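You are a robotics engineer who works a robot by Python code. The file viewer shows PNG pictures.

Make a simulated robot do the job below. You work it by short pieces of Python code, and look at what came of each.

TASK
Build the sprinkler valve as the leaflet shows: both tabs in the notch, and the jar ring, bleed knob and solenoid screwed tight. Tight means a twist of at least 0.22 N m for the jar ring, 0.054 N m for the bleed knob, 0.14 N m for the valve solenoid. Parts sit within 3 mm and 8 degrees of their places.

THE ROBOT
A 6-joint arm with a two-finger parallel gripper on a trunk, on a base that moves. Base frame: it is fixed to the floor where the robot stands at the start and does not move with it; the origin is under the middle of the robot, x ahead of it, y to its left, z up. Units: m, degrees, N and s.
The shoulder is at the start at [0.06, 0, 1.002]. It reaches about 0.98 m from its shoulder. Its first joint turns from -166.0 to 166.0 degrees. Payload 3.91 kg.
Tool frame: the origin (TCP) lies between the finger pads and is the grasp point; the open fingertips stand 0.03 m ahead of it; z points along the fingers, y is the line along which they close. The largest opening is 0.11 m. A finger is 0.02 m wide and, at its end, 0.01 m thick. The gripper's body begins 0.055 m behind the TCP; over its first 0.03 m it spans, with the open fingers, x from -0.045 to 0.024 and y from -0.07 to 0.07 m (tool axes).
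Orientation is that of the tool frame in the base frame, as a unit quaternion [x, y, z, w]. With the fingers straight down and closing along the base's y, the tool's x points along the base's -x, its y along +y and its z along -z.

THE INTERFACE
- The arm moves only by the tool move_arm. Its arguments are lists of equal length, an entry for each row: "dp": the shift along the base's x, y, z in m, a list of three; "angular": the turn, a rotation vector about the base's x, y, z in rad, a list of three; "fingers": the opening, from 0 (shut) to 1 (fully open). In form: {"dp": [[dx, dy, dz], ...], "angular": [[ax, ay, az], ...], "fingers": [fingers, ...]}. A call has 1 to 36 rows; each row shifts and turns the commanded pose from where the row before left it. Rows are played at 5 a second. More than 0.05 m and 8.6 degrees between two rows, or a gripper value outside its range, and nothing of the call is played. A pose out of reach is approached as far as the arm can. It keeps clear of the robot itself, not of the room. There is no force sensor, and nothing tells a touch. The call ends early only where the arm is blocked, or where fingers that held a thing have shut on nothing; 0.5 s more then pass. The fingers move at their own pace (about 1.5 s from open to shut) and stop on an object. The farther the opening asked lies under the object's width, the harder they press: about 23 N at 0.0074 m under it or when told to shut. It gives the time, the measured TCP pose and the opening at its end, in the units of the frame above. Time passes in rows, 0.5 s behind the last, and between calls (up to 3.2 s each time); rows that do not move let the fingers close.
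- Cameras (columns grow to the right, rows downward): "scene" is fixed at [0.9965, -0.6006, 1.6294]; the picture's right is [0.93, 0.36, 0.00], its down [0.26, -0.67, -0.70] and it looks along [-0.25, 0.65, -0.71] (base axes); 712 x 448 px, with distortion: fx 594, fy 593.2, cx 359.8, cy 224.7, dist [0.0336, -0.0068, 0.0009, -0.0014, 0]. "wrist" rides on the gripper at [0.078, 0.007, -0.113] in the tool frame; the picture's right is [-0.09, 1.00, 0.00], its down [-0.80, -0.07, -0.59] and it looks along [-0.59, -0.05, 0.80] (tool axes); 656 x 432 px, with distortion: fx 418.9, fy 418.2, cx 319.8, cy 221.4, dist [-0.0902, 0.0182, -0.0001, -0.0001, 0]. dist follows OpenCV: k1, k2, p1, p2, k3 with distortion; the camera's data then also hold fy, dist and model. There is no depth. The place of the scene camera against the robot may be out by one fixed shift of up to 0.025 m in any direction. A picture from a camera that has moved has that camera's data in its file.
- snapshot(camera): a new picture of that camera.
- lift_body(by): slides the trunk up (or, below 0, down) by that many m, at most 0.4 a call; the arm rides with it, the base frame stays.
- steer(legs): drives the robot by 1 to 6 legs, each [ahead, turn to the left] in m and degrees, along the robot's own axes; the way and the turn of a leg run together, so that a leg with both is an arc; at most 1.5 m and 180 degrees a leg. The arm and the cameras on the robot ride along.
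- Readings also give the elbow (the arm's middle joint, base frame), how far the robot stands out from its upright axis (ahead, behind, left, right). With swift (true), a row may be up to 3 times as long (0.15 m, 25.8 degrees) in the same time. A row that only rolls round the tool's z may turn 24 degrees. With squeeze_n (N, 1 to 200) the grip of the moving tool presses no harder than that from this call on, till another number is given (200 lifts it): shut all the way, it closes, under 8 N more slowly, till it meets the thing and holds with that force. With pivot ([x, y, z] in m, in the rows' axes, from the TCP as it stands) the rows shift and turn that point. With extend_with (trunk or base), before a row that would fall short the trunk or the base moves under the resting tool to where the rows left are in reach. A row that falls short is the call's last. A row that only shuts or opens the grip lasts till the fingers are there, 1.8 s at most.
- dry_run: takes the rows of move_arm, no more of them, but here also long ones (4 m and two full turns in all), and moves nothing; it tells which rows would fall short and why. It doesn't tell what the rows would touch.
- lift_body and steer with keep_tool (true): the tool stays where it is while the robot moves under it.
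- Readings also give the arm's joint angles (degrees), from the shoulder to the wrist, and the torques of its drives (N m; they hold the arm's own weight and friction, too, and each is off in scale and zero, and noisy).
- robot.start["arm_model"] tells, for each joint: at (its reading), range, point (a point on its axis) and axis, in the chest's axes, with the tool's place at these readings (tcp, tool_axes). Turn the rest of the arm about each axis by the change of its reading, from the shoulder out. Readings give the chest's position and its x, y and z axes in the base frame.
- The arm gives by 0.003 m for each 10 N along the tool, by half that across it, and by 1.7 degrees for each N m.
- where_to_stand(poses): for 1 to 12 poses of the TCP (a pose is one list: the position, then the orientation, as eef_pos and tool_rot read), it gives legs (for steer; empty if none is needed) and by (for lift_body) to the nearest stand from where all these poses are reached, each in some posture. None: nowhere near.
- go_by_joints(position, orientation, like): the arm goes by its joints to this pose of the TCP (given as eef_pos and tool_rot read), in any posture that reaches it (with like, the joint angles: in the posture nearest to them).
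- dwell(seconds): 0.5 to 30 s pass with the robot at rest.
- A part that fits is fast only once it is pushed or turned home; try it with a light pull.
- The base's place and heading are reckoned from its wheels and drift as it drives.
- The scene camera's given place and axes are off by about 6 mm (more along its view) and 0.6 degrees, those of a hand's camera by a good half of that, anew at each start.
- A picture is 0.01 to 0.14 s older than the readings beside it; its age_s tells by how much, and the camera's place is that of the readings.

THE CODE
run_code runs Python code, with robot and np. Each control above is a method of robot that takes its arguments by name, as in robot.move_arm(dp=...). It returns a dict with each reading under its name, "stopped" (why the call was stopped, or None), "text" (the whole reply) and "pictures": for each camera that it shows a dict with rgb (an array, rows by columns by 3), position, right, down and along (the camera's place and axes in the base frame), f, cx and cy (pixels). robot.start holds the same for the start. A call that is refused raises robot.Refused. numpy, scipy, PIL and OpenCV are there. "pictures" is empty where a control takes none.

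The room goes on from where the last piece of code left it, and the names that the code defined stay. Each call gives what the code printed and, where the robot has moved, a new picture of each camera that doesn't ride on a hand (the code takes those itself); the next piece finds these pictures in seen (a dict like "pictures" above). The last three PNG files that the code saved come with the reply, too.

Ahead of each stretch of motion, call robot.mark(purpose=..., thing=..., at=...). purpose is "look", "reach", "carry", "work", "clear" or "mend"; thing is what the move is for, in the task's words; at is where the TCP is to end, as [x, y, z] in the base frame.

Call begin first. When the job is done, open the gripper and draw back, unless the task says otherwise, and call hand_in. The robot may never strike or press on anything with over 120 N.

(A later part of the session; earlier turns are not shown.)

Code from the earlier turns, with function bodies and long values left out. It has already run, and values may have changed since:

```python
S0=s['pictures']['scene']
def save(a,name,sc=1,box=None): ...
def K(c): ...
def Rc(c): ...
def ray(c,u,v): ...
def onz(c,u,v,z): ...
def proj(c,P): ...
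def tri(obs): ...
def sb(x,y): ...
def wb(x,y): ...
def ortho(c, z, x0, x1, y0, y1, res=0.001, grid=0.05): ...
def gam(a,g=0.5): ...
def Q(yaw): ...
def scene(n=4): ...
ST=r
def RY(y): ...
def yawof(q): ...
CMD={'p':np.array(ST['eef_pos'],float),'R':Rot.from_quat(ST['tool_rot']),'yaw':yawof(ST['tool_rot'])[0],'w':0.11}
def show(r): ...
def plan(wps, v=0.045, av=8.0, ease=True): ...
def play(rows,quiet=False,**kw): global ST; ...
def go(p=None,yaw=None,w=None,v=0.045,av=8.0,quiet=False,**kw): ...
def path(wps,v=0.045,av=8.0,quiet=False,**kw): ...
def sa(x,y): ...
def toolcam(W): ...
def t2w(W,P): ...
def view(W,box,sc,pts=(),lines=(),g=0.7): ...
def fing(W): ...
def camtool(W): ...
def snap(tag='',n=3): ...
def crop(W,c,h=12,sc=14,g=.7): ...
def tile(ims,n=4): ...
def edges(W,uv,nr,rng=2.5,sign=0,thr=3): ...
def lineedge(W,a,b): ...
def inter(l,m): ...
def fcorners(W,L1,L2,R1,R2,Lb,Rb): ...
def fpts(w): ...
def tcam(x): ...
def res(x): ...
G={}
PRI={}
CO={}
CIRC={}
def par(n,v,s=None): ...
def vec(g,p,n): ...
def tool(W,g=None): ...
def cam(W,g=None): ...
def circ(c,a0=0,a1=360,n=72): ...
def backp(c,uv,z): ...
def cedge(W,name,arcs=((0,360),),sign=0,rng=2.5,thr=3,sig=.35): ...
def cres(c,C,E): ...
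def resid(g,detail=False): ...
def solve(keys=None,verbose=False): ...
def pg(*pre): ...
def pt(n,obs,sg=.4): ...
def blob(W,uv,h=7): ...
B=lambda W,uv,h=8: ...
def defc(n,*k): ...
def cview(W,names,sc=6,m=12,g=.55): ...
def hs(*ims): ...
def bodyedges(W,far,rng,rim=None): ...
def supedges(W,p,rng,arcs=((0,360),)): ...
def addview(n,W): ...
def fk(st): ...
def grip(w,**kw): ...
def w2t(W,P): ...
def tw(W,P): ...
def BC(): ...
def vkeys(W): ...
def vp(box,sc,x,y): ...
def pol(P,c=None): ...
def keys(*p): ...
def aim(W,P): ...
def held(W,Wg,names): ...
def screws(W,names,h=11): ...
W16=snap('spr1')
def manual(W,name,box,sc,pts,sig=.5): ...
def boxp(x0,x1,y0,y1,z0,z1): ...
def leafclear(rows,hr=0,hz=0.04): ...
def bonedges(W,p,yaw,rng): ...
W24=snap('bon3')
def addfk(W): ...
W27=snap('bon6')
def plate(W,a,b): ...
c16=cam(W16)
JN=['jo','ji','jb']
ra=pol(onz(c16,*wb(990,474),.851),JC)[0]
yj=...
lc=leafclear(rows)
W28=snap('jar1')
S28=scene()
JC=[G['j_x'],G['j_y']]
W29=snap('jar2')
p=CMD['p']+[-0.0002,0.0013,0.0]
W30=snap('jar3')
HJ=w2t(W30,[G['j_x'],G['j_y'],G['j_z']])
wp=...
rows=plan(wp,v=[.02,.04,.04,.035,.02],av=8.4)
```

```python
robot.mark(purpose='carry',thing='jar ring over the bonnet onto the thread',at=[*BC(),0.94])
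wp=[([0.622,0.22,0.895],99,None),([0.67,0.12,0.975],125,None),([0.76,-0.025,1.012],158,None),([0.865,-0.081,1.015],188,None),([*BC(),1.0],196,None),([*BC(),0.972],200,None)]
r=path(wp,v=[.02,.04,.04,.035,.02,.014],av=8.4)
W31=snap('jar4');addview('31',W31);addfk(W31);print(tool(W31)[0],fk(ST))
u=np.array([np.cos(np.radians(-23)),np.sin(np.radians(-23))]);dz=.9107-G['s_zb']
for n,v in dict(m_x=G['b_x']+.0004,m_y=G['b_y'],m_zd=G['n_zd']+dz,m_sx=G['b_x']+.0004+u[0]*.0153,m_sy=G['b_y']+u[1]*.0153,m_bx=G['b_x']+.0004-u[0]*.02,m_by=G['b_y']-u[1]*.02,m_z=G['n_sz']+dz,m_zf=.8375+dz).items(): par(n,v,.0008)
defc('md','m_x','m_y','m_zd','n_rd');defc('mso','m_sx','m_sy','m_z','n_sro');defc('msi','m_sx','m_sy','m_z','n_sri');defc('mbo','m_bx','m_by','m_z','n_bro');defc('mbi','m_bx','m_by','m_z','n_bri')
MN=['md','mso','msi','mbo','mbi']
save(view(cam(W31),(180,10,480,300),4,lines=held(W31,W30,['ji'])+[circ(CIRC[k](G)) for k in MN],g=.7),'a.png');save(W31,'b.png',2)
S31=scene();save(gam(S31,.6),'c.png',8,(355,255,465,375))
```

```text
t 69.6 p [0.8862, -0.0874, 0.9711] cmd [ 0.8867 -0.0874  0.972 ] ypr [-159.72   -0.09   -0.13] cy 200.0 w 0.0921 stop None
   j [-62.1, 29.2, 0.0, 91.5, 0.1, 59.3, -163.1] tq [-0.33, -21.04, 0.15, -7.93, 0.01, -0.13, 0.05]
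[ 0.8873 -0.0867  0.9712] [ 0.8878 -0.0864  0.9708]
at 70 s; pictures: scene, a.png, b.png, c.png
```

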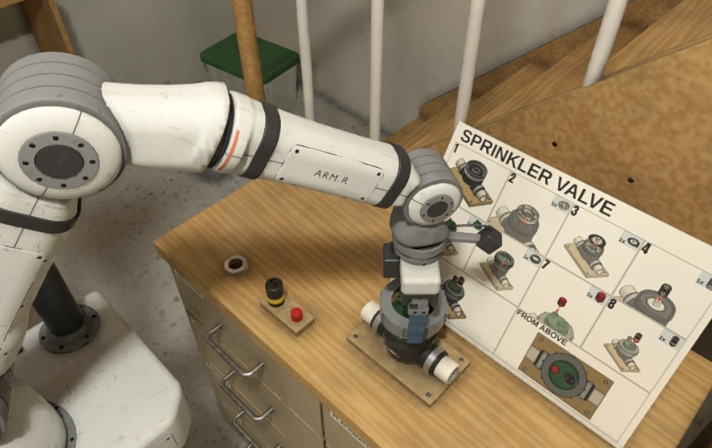

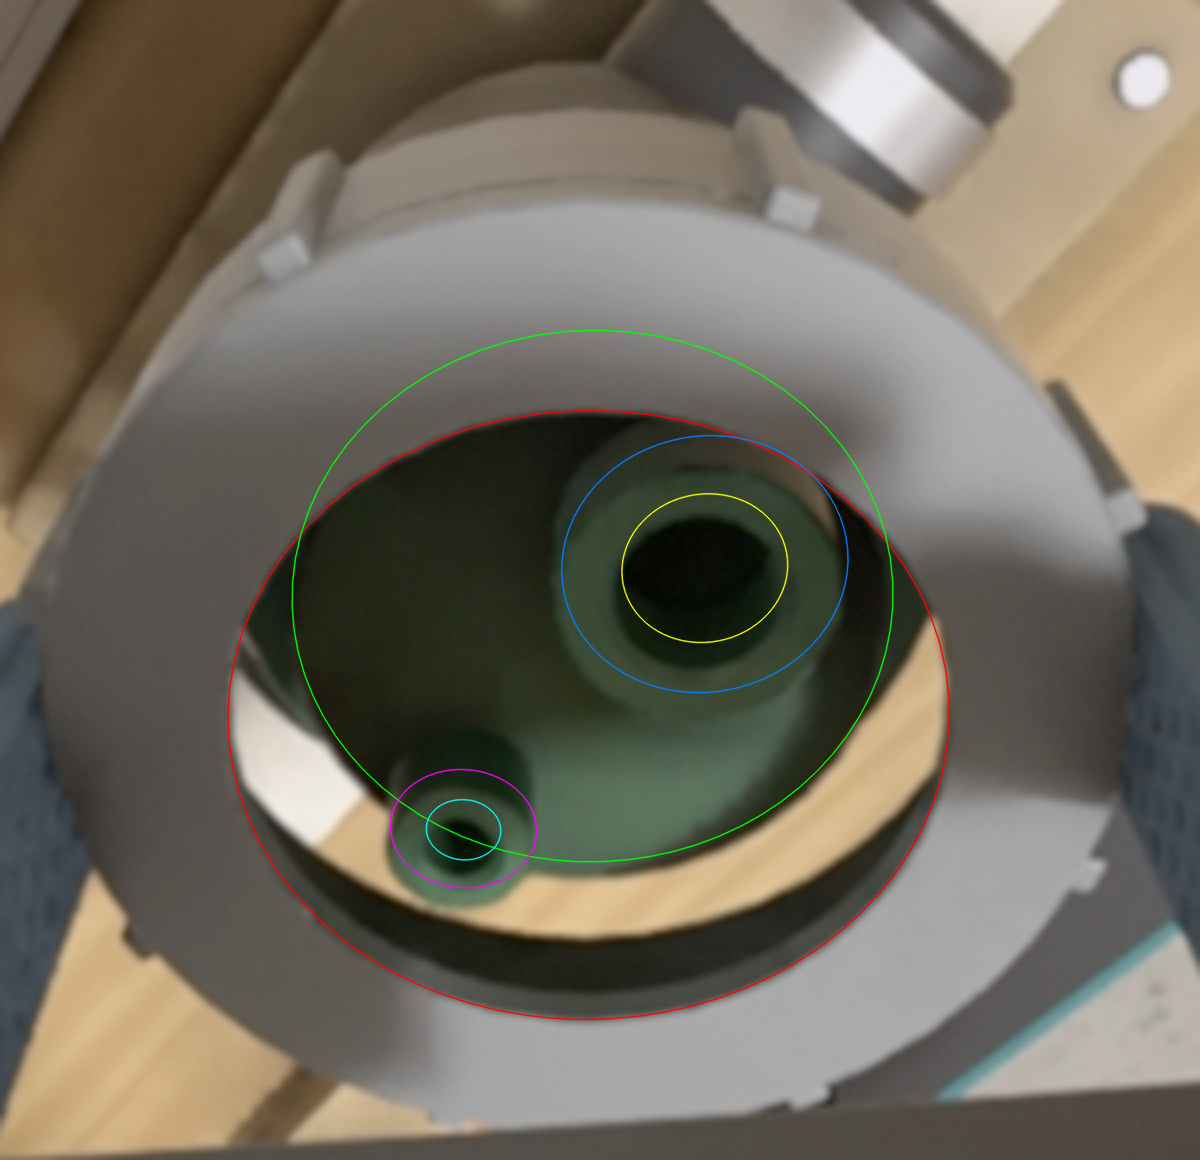

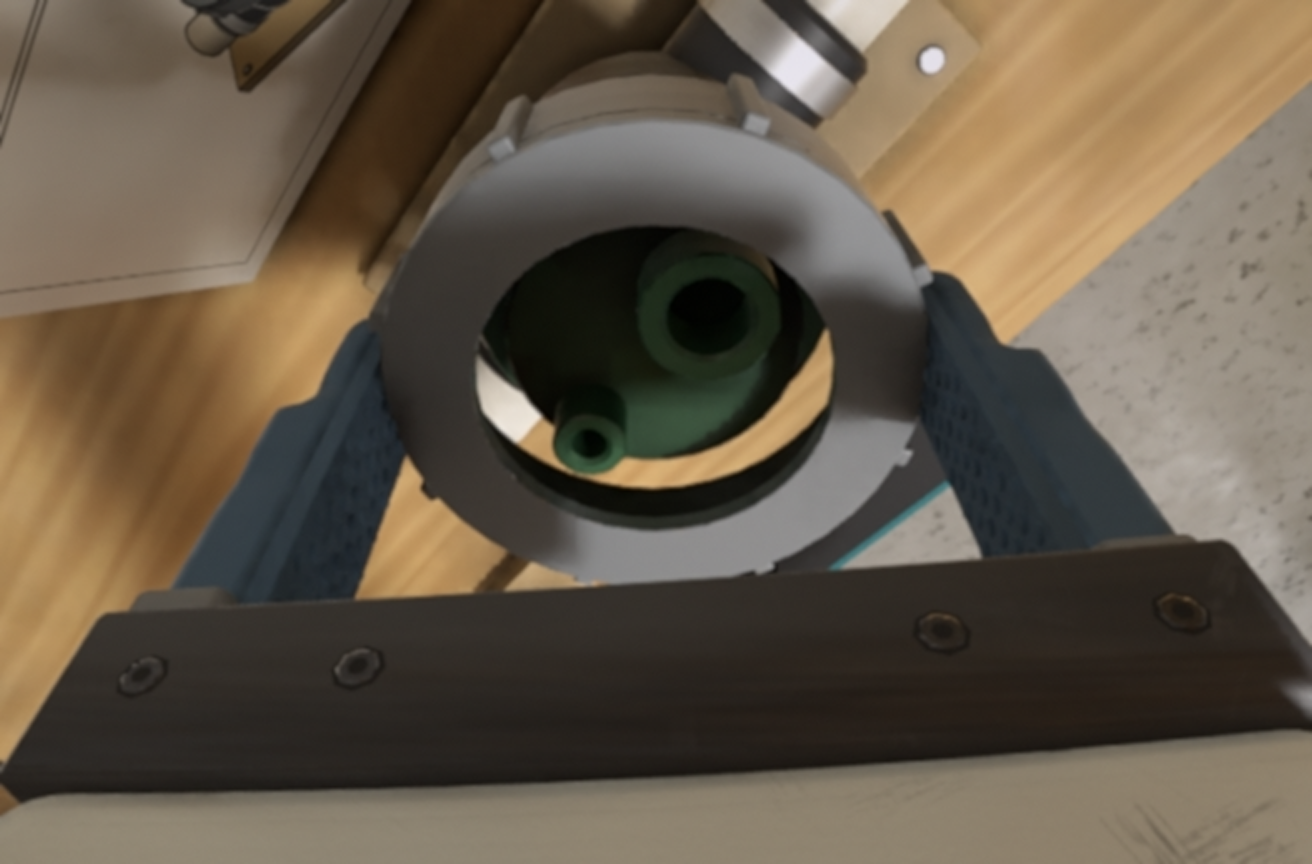

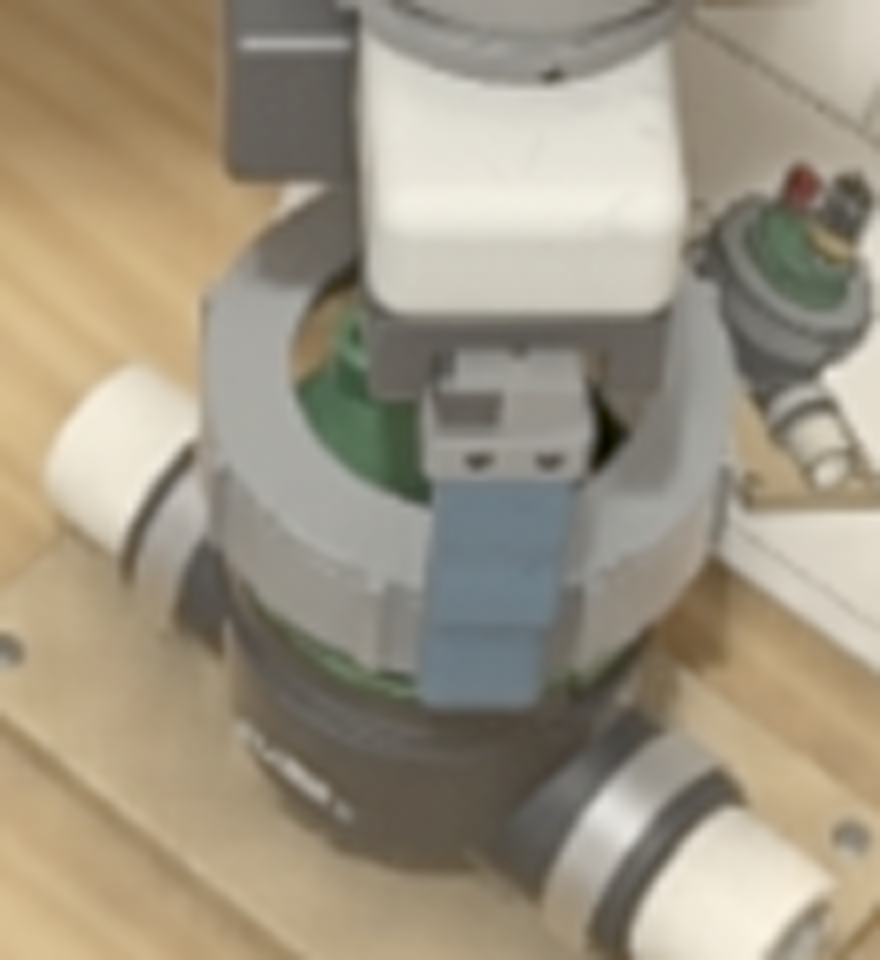

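```python
print(proj(cam(W31),vec(G,'pB',3)),blob(W31,wb(931,60),11))
pt('pB',[B(W31,wb(931,60),11)])
for k in keys('m_'): PRI[k]=(PRI[k][0],.002)
bx=(180,10)
manual(W31,'mso',bx,4,[(556,600),(600,505),(700,466),(800,505),(843,600),(800,685),(700,719),(600,690)])
manual(W31,'mbo',bx,4,[(387,845),(410,893),(460,908),(510,892),(533,848),(460,788)])
solve(keys('m_')+vkeys(W31))
for rng in (2.5,1.5):
    cedge(W31,'msi',[(110,230),(-20,80)],1,rng,1.5);cedge(W31,'mso',[(70,150)],-1,rng,1.2);cedge(W31,'mbo',[(135,260)],1,rng);cedge(W31,'md',[(192,225)],1,rng+1.5)
    cedge(S28,'msi',[(0,360)],1,rng);cedge(S28,'md',[(35,110)],1,rng);cedge(S28,'mbo',[(60,190)],1,rng)
    cedge(W27,'mso',[(-100,55)],1,rng) if False else None
    solve(keys('m_')+vkeys(W31))
pg('m_','v31')
import time;t=time.time();solve();print(time.time()-t)
pg('he','f','b_','m_','v31','n_','sc','s_z','j_')
save(hs(cview(W31,MN,5,10,.5),cview(S28,MN,12,6,.7)),'a.png')
HJ=w2t(W30,[G['j_x'],G['j_y'],G['j_z']]);print(HJ,tw(W31,HJ),BC()-tw(W31,HJ)[:2])
print(tw(W27,w2t(W24,[[G['n_x'],G['n_y'],G['n_zd']],[G['n_sx'],G['n_sy'],G['n_sz']],[G['n_bx'],G['n_by'],G['n_bz']]])))
```

```text
[[467.4885  27.6535]] [465.4363  29.5721]
v31_0=1.0(0.2) v31_1=-0.9(0.2) v31_2=-1.1(0.4) v31_3=-0.2(1.3) v31_4=-0.8(1.3) v31_5=-0.4(1.3) m_x=887.6(0.3) m_y=-87.5(0.3) m_zd=939.2(0.3) m_sx=901.7(0.2) m_sy=-93.8(0.2) m_bx=870.3(0.3) m_by=-80.2(0.2) m_z=952.9(0.3) m_zf=918.9(2.0)
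8.789408683776855
he0=0.6(0.3) he1=-2.1(0.2) he2=5.4(0.5) he3=-0.2(1.1) he4=-2.0(1.1) he5=2.9(1.0) sc0=-2.2(1.6) sc1=13.4(1.2) sc2=0.1(1.7) sc3=-3.1(1.7) sc4=-0.1(1.6) sc5=-14.0(1.3) fw=9.4(0.1) fgap=0.5(0.3) fz=31.1(0.5) b_x=886.6(0.2) b_y=-87.3(0.2) b_zr=912.6(0.4) b_ro=39.4(0.1) b_ri=35.5(0.1) b_zl=904.6(0.4) b_rl=30.4(0.1) b_zf=894.4(0.4) b_zs=905.3(0.4) b_rso=12.1(0.1) b_rsi=8.8(0.0) s_z=838.5(0.5) s_zb=828.2(0.5) n_x=778.6(0.4) n_y=184.1(0.4) n_zf=833.2(0.8) n_rf=39.1(0.2) n_zd=855.6(0.7) n_rd=28.9(0.2) n_sx=793.5(0.4) n_sy=186.4(0.4) n_sz=868.2(0.6) n_sro=12.4(0.1) n_sri=7.3(0.0) n_bx=758.7(0.4) n_by=180.9(0.4) n_bz=868.8(0.6) n_bro=7.1(0.0) n_bri=3.6(0.1) j_x=619.8(0.4) j_y=222.6(0.6) j_z=854.2(0.9) j_r=46.5(0.3) j_ri=30.7(0.2) v31_0=0.7(0.4) v31_1=-0.5(0.3) v31_2=-0.9(0.4) v31_3=0.1(1.3) v31_4=-0.6(1.3) v31_5=-0.3(1.4) m_x=887.4(0.4) m_y=-87.2(0.3) m_zd=937.9(0.6) m_sx=901.4(0.3) m_sy=-93.4(0.3) m_bx=869.8(0.4) m_by=-79.8(0.3) m_z=951.3(0.5) m_zf=918.9(2.0)
[-0.0001  0.0001  0.012 ] [ 0.888  -0.0872  0.9584] [-0.0014 -0.0001]
[[ 0.8873 -0.0875  0.9364]
 [ 0.9011 -0.0934  0.949 ]
 [ 0.8687 -0.0797  0.9494]]
at 70 s; pictures: a.png
```

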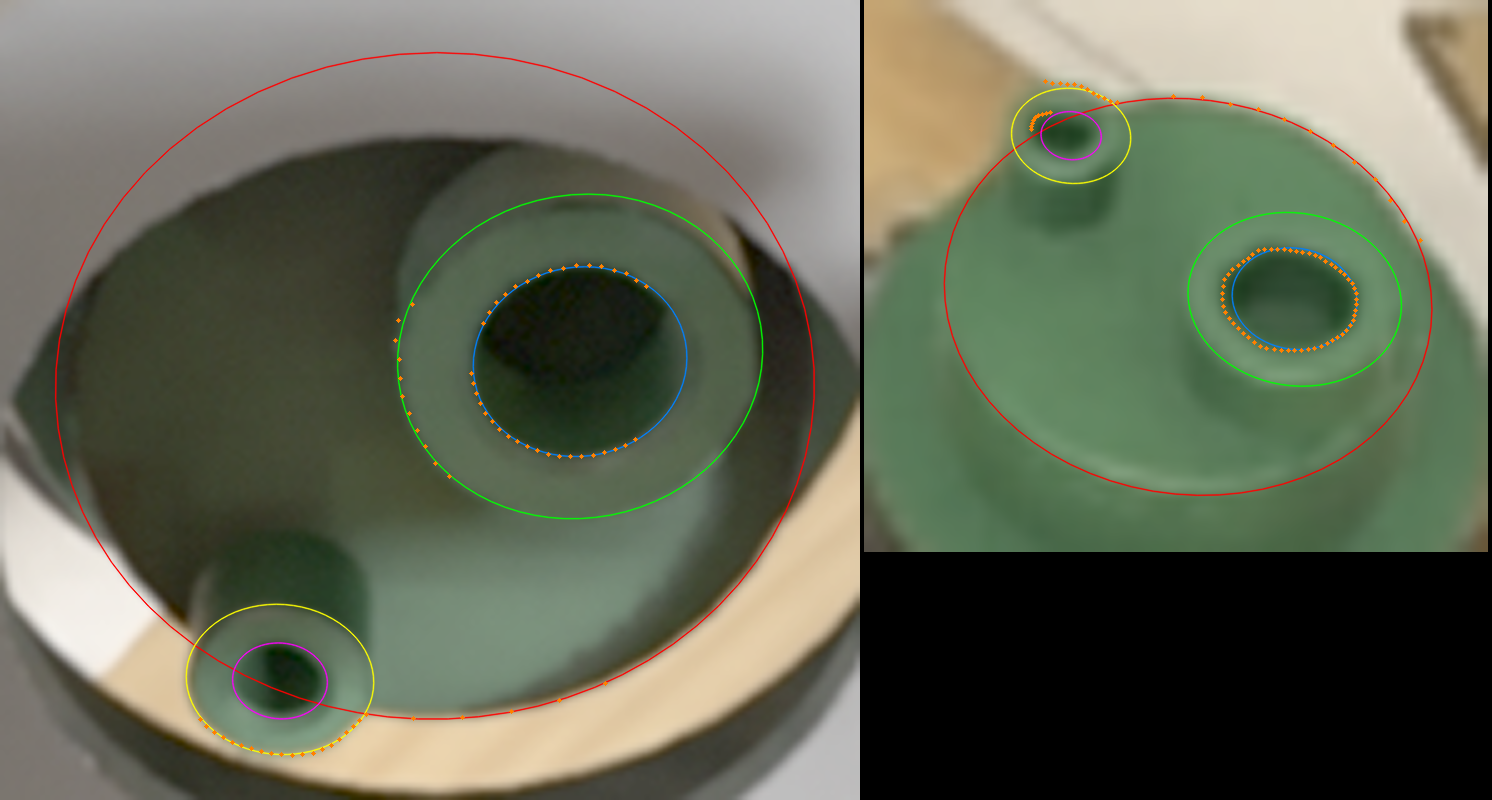

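```python
CO.pop((id(S28),'mbo'))
p=CMD['p'][:2]+[-0.001,-0.0001]
r=path([(np.r_[p,0.962],None,None),(np.r_[p,0.947],None,None)],v=0.007)
def jsnap(n,h=11,names=('pA','pB','pC','pE'),pic=True):
    W=snap(n);addview(n,W);addfk(W)
    for i in range(3): PRI['v%s_%d'%(n,i)]=(0,.0008)
    for k in names:
        uv=proj(cam(W),vec(G,k,3))[0]
        if h<uv[0]<655-h and h<uv[1]<280:
            uv=blob(W,uv,h)
            if h<uv[0]<655-h and h<uv[1]<280: pt(k,[B(W,uv,h)])
    solve(vkeys(W));return W
def portedges(W,rng):
    y=yawof(W['q'])[0]
    cedge(W,'msi',[(y-80,y+80),(y+130,y+230)],1,rng,1.5);cedge(W,'mbi',[(y-80,y+80),(y+130,y+230)],1,rng,1.5,sig=.5)
W32=jsnap('32',names=['pB']);portedges(W32,2.5);solve(vkeys(W32))
print(tool(W32)[0],tw(W32,HJ),BC()-tw(W32,HJ)[:2])
def jview(W): return view(cam(W),(170,10,490,300),4,lines=held(W,W30,['ji'])+[circ(CIRC[k](G)) for k in MN],g=.6)
save(jview(W32),'a.png')
```

```text
t 70.8 p [0.8862, -0.0873, 0.9476] cmd [ 0.8857 -0.0875  0.947 ] ypr [-159.72   -0.09   -0.13] cy 200.0 w 0.0922 stop None
   j [-62.1, 30.5, 0.0, 93.4, 0.1, 56.1, -163.0] tq [0.08, -19.6, -0.03, -5.95, 0.11, 0.02, 0.13]
[ 0.8866 -0.0874  0.9475] [ 0.8866 -0.0874  0.9355] [-0.      0.0001]
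at 71 s; pictures: scene, a.png
```

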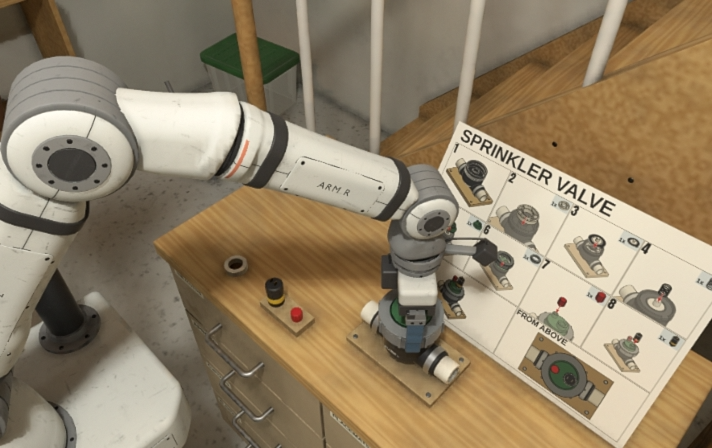

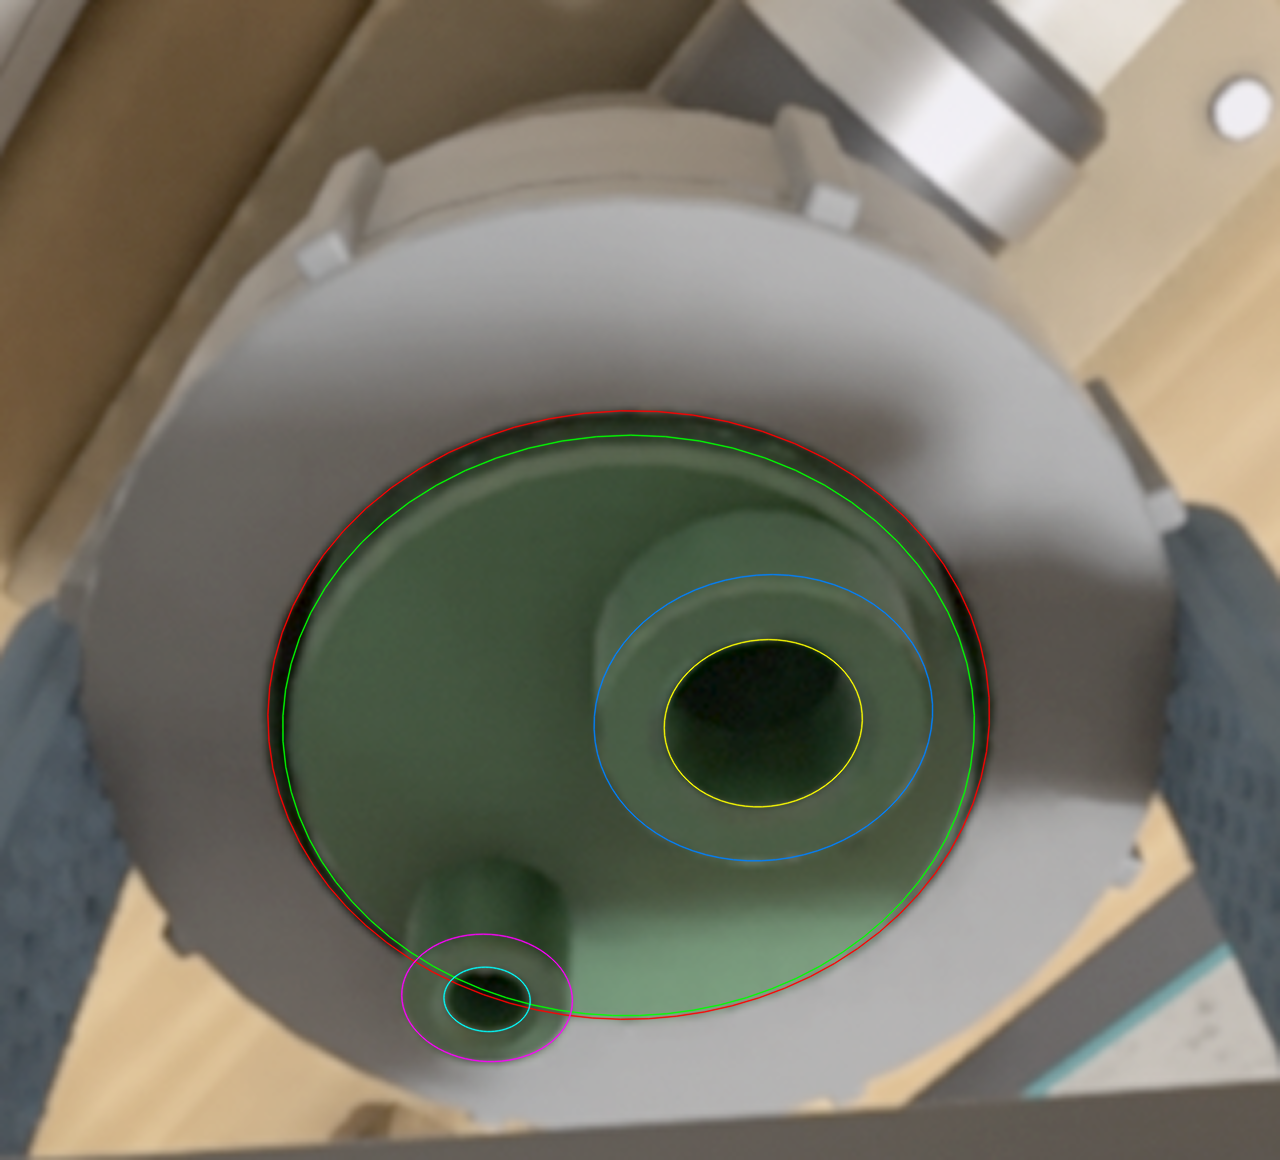

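```python
robot.mark(purpose='work',thing='screw the jar ring tight',at=[*BC(),0.935])
def spin(dyaw,dz=0,dxy=(0,0),av=8.4,w=None,**kw):
    return path([(CMD['p']+[dxy[0],dxy[1],dz],CMD['yaw']+dyaw,w)],av=av,**kw)
for a,dz in ((23,0),(23,-0.0003),(23,-0.001)):
    try: print(robot.dry_run(dp=[[0,0,dz]],angular=[[0,0,-np.radians(a)]],fingers=[0])['text'])
    except Exception as ex: print(ex)
r=spin(-58,-0.0018,(0.0003,0))
W33=jsnap('33',names=[]);portedges(W33,2.5);solve(vkeys(W33))
print(tool(W33)[0],tw(W33,HJ),BC()-tw(W33,HJ)[:2],fk(ST))
save(jview(W33),'a.png');save(W33,'b.png',2)
```

```text
every row is in reach
every row is in reach
every row is in reach
t 72.8 p [0.8861, -0.0864, 0.9468] cmd [ 0.886  -0.0875  0.9452] ypr [142.44  -0.04  -0.11] cy 142.0 w 0.0922 stop None
   j [-62.2, 30.5, 0.0, 93.5, -0.1, 55.9, -104.9] tq [0.37, -17.82, -0.14, -4.86, -0.25, 0.46, 0.02]
[ 0.8862 -0.0862  0.9457] [ 0.8861 -0.0862  0.9338] [ 0.0005 -0.0011] [ 0.8862 -0.0872  0.9464]
at 73 s; pictures: scene, a.png, b.png
```

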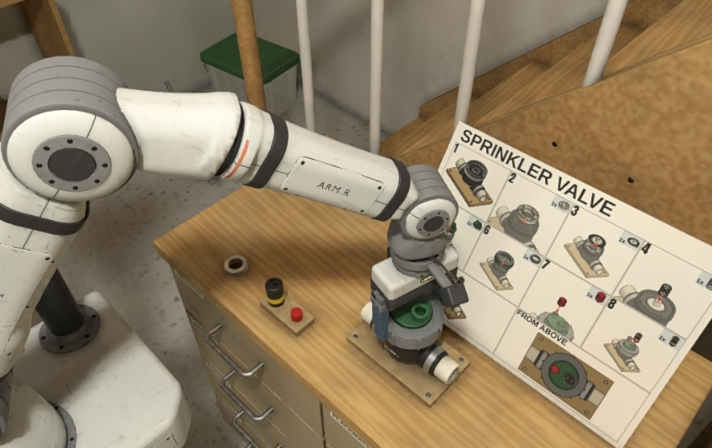

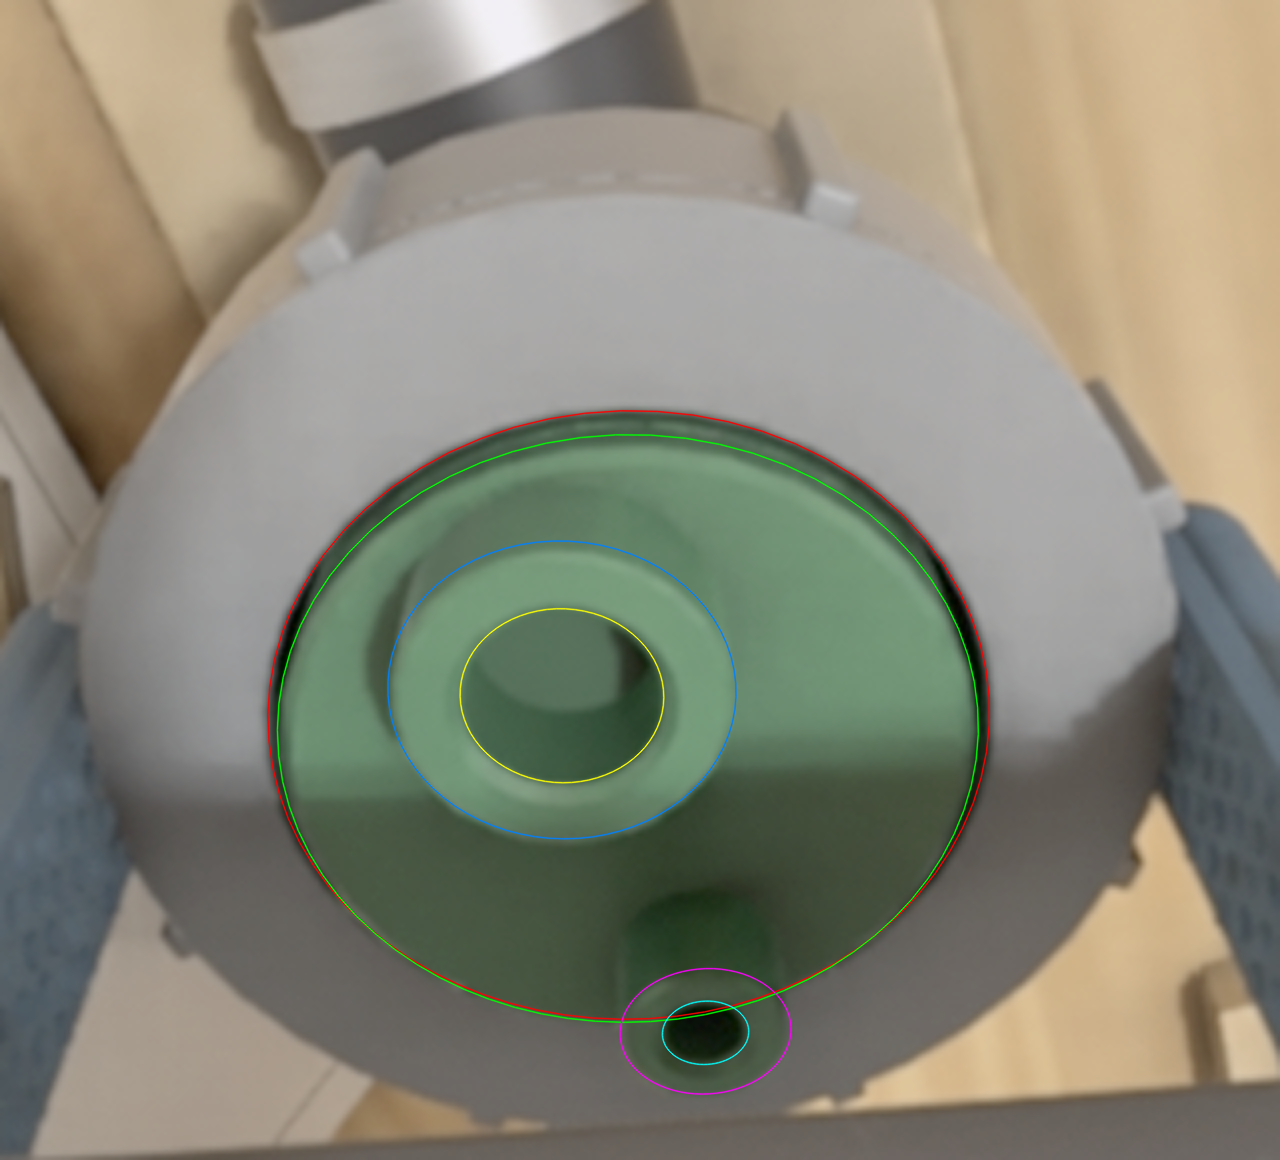

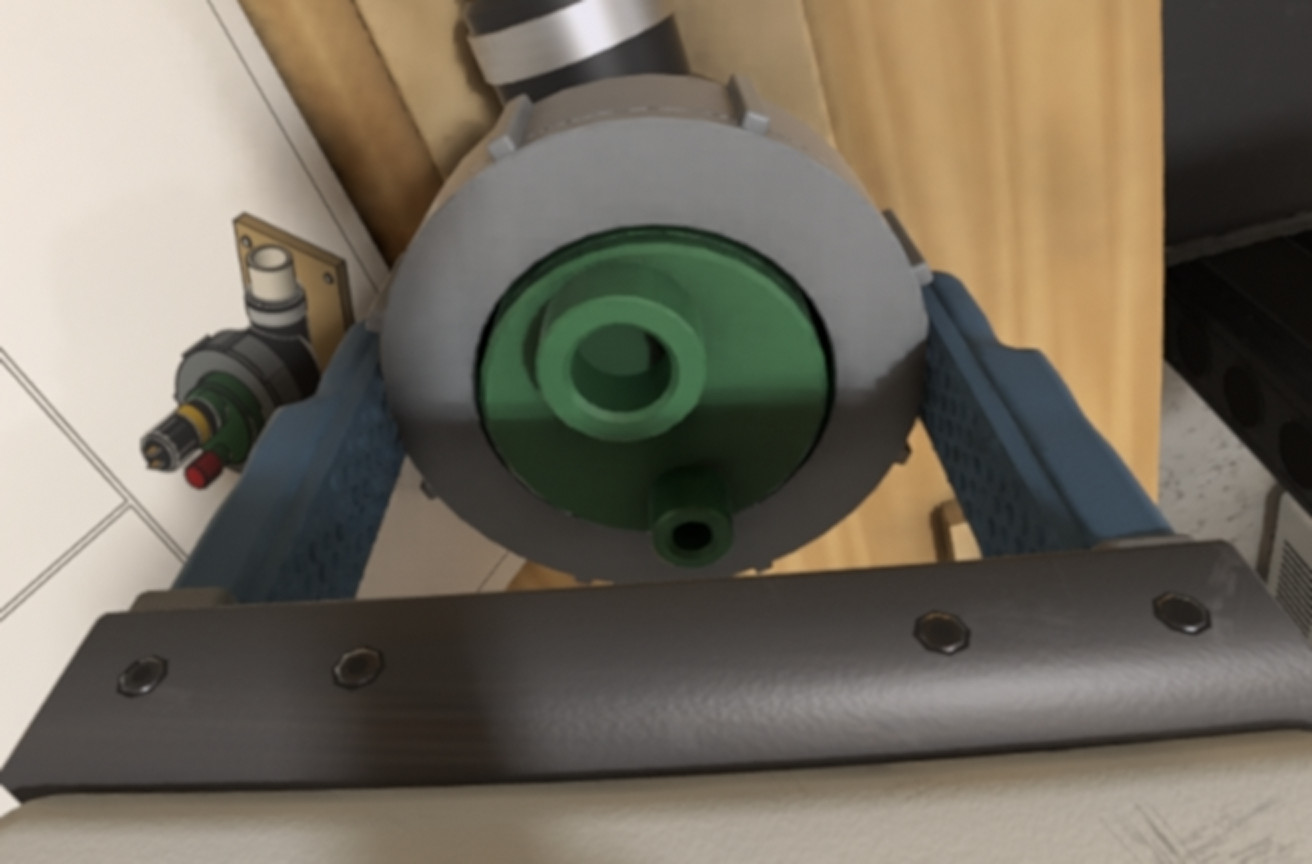

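```python
try:
    r=spin(-135,-0.002,(0.0002,0),av=18)
except robot.Refused as ex:
    print('refused',ex); r=spin(-135,-0.002,(0.0002,0))
W34=jsnap('34',names=[]);portedges(W34,3.5);solve(vkeys(W34))
print(tool(W34)[0],tw(W34,HJ),BC()-tw(W34,HJ)[:2],fk(ST))
save(jview(W34),'a.png');save(W34,'b.png',2)
```

```text
t 74.9 p [0.8871, -0.0881, 0.9448] cmd [ 0.8862 -0.0875  0.9432] ypr [ 7.34 -0.45 -0.14] cy 7.0 w 0.0922 stop None
   j [-62.3, 30.6, 0.0, 93.6, -0.4, 55.5, 30.4] tq [-0.37, -18.17, -0.17, -5.58, 0.08, 0.27, -0.1]
[ 0.8876 -0.0872  0.9454] [ 0.8877 -0.0872  0.9334] [-0.0012 -0.0001] [ 0.8866 -0.0867  0.9449]
at 75 s; pictures: scene, a.png, b.png
```

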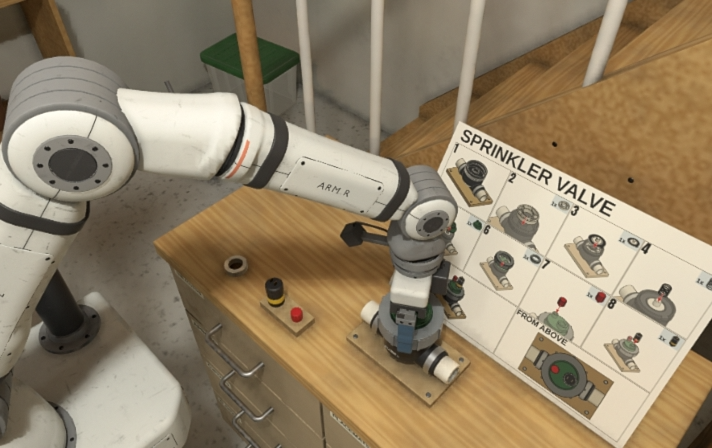

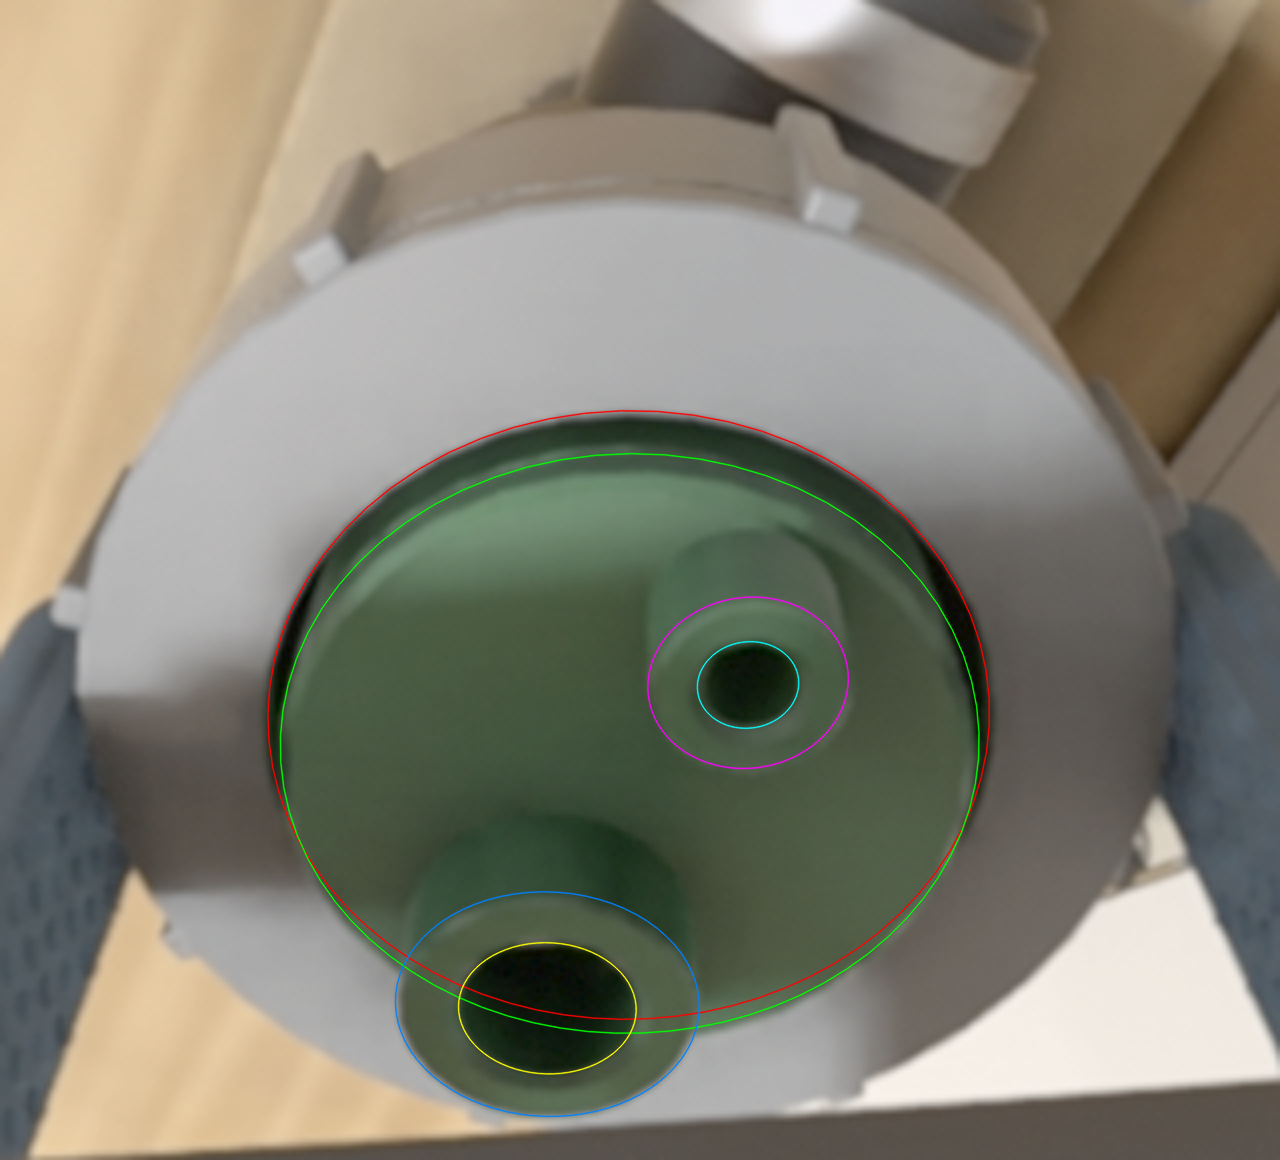

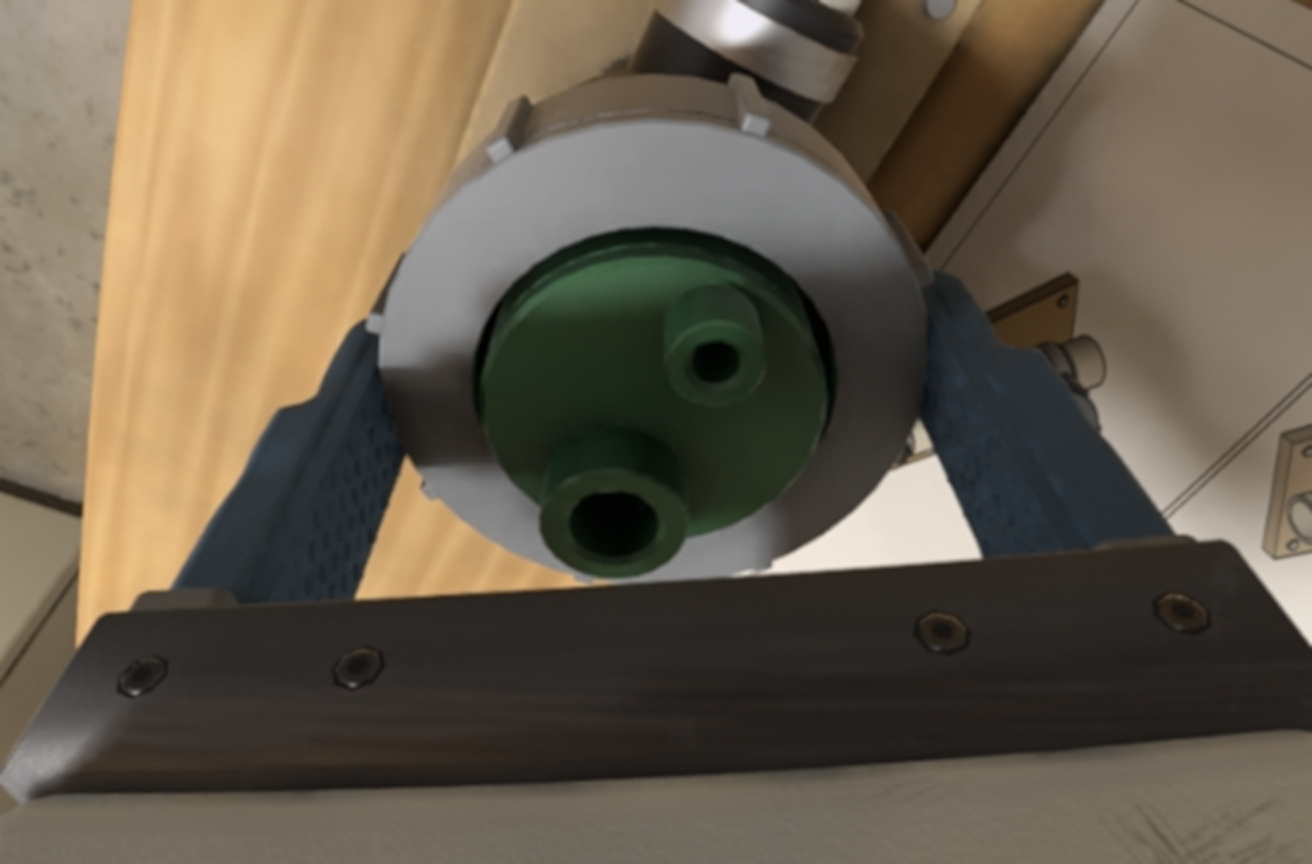

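```python
r=spin(-135,-0.0013,(0.0,0),av=20)
W35=jsnap('35',names=[]);portedges(W35,3.5);solve(vkeys(W35))
print(tool(W35)[0],tw(W35,HJ),BC()-tw(W35,HJ)[:2],fk(ST))
save(jview(W35),'a.png');save(W35,'b.png',2)
S35=scene();save(gam(S35,.6),'c.png',8,(355,255,465,375))
```

```text
t 76.8 p [0.8858, -0.0883, 0.9437] cmd [ 0.8862 -0.0875  0.9419] ypr [-127.64   -0.15    0.05] cy -128.0 w 0.0921 stop None
   j [-62.2, 30.9, 0.0, 93.3, -0.2, 55.9, 165.2] tq [-0.32, -18.75, 0.02, -5.84, -0.01, -0.25, 0.07]
[ 0.8867 -0.0878  0.9433] [ 0.8867 -0.0879  0.9313] [-0.0001  0.0006] [ 0.8871 -0.0868  0.9436]
at 77 s; pictures: scene, a.png, b.png, c.png
```

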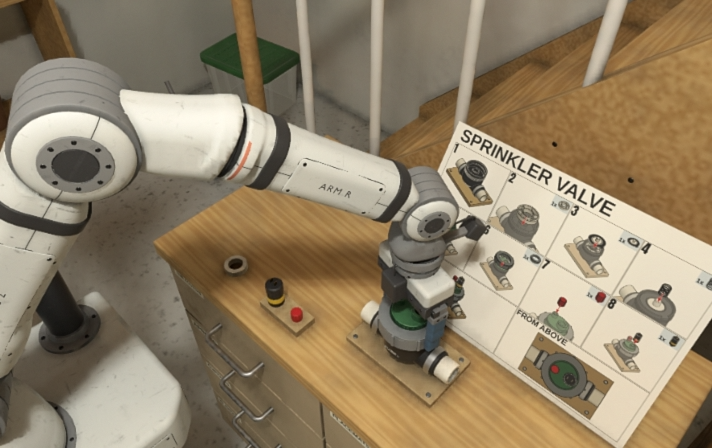

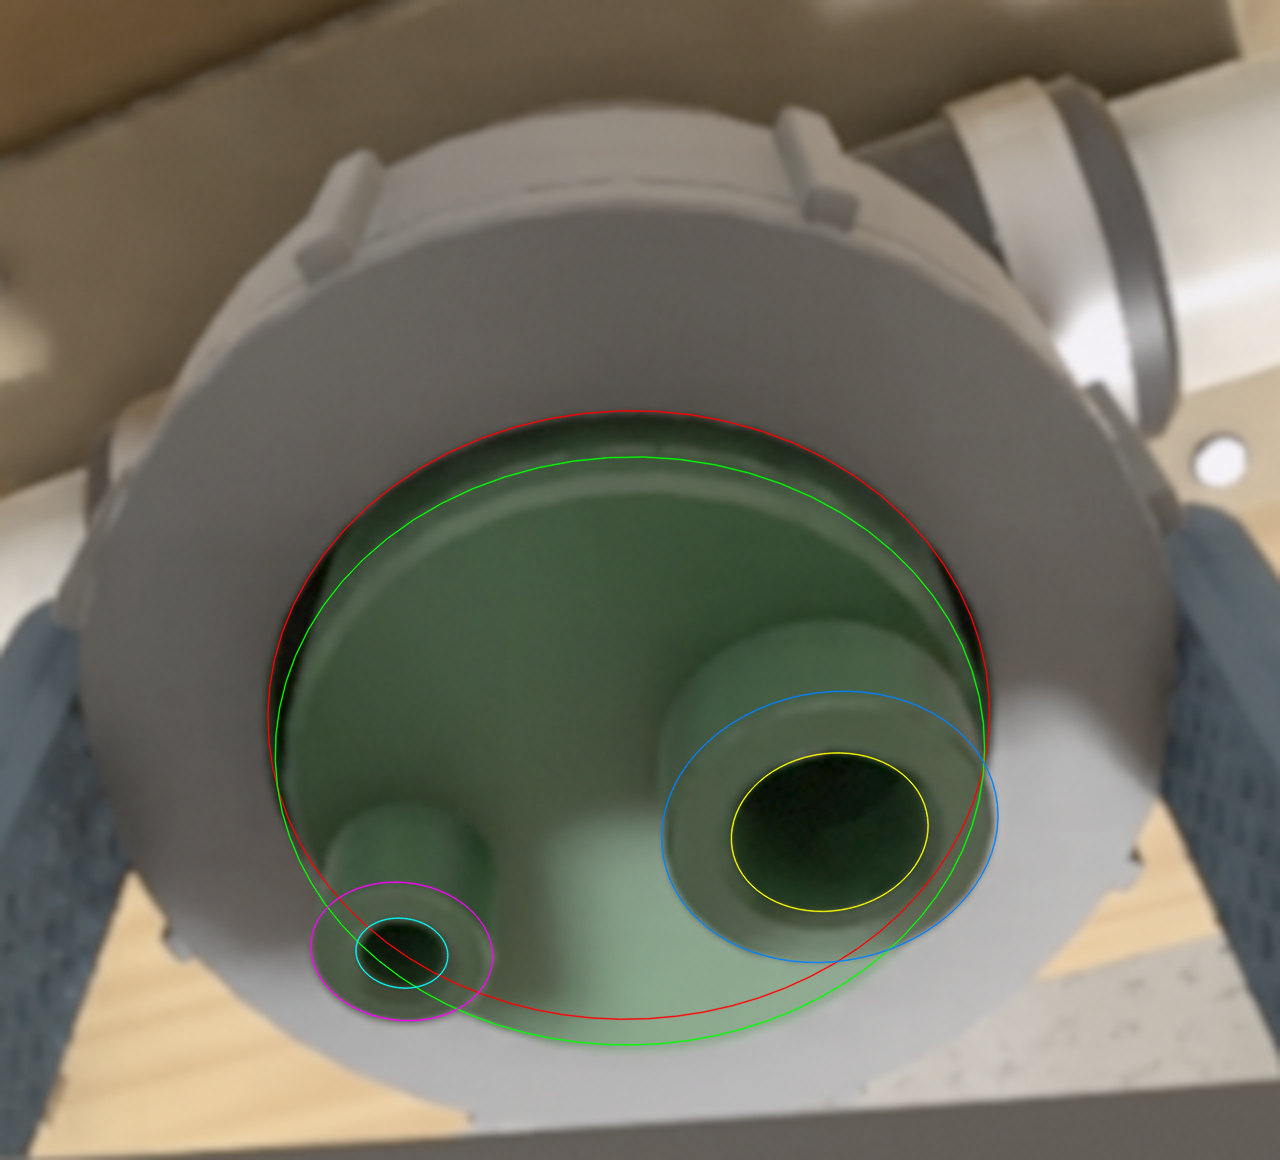

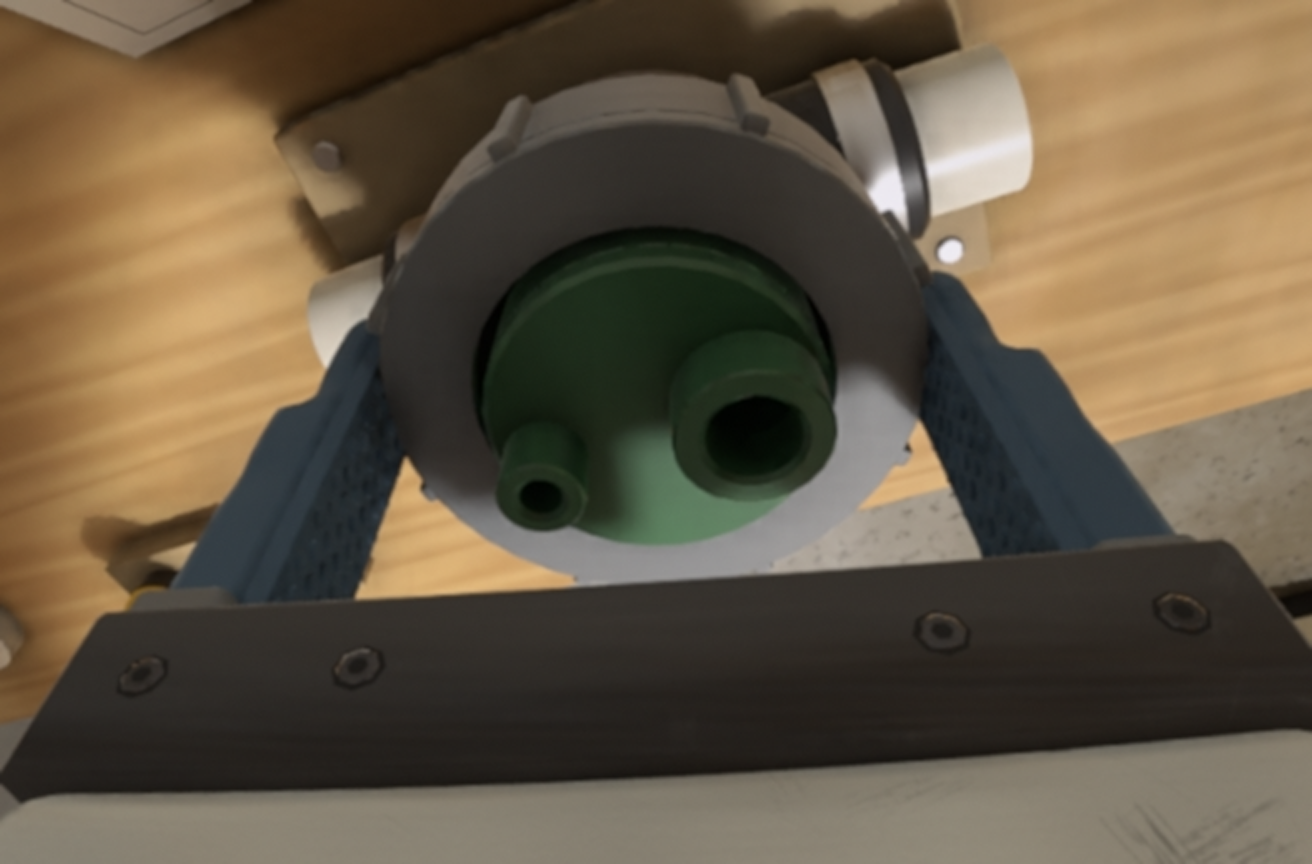

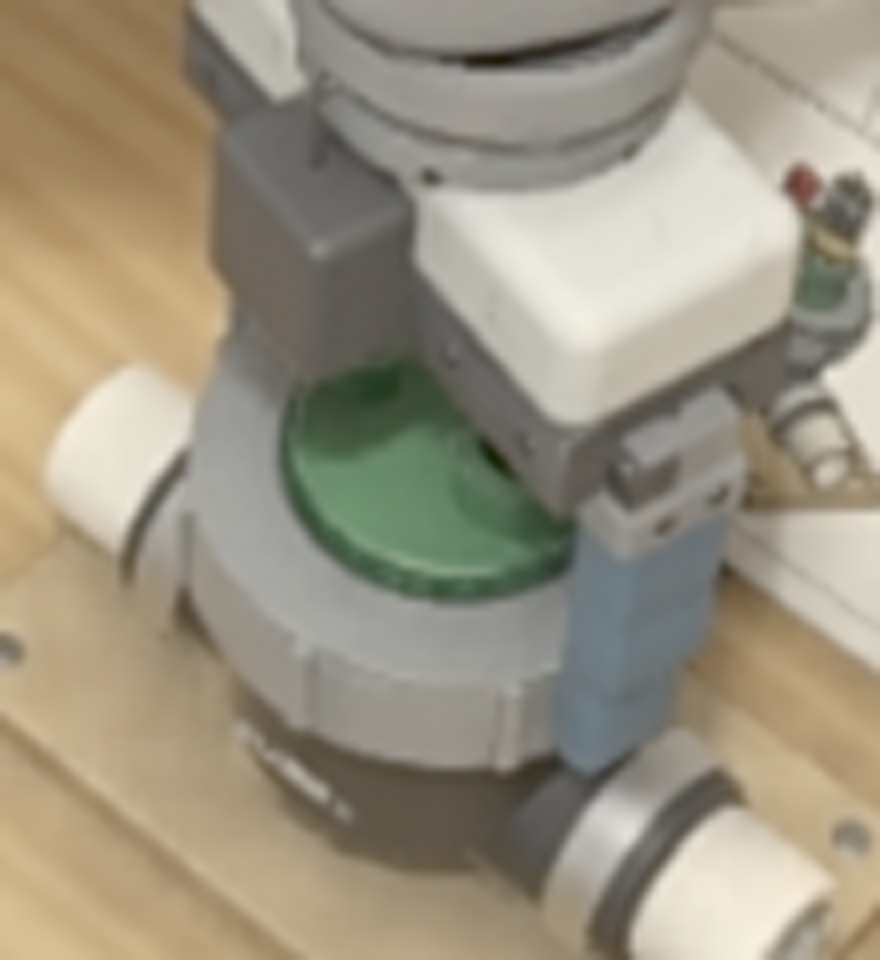

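```python
def row(dp=(0,0,0),w=None): return np.r_[CMD['p']+dp,CMD['yaw'],CMD['w'] if w is None else w]
def rewind(a,wopen,dz=0,dxy=(0,0)):
    old=dict(CMD);rows=[row((0,0,dz)),row((0,0,dz),wopen)] if dz else [row(w=wopen)]
    CMD.update(p=rows[-1][:3],w=wopen);rows+=list(plan([(CMD['p']+[dxy[0],dxy[1],0],CMD['yaw']+a,None)],av=23.5));CMD.update(old)
    return play(np.array(rows))
r=rewind(315,0.11,0.002)
W36=jsnap('36',names=['pB']);portedges(W36,3);solve(vkeys(W36));print(tool(W36)[0],fk(ST))
save(jview(W36),'a.png')
```

```text
t 81.2 p [0.8861, -0.0884, 0.9438] cmd [ 0.8862 -0.0875  0.9439] ypr [-172.43   -0.11   -0.01] cy 187.0 w 0.11 stop None
   j [-62.1, 30.8, 0.0, 93.4, 0.0, 55.8, -150.2] tq [0.03, -21.33, -0.02, -7.73, 0.13, -0.03, 0.0]
[ 0.8867 -0.0873  0.9436] [ 0.8872 -0.0873  0.944 ]
at 81 s; pictures: scene, a.png
```

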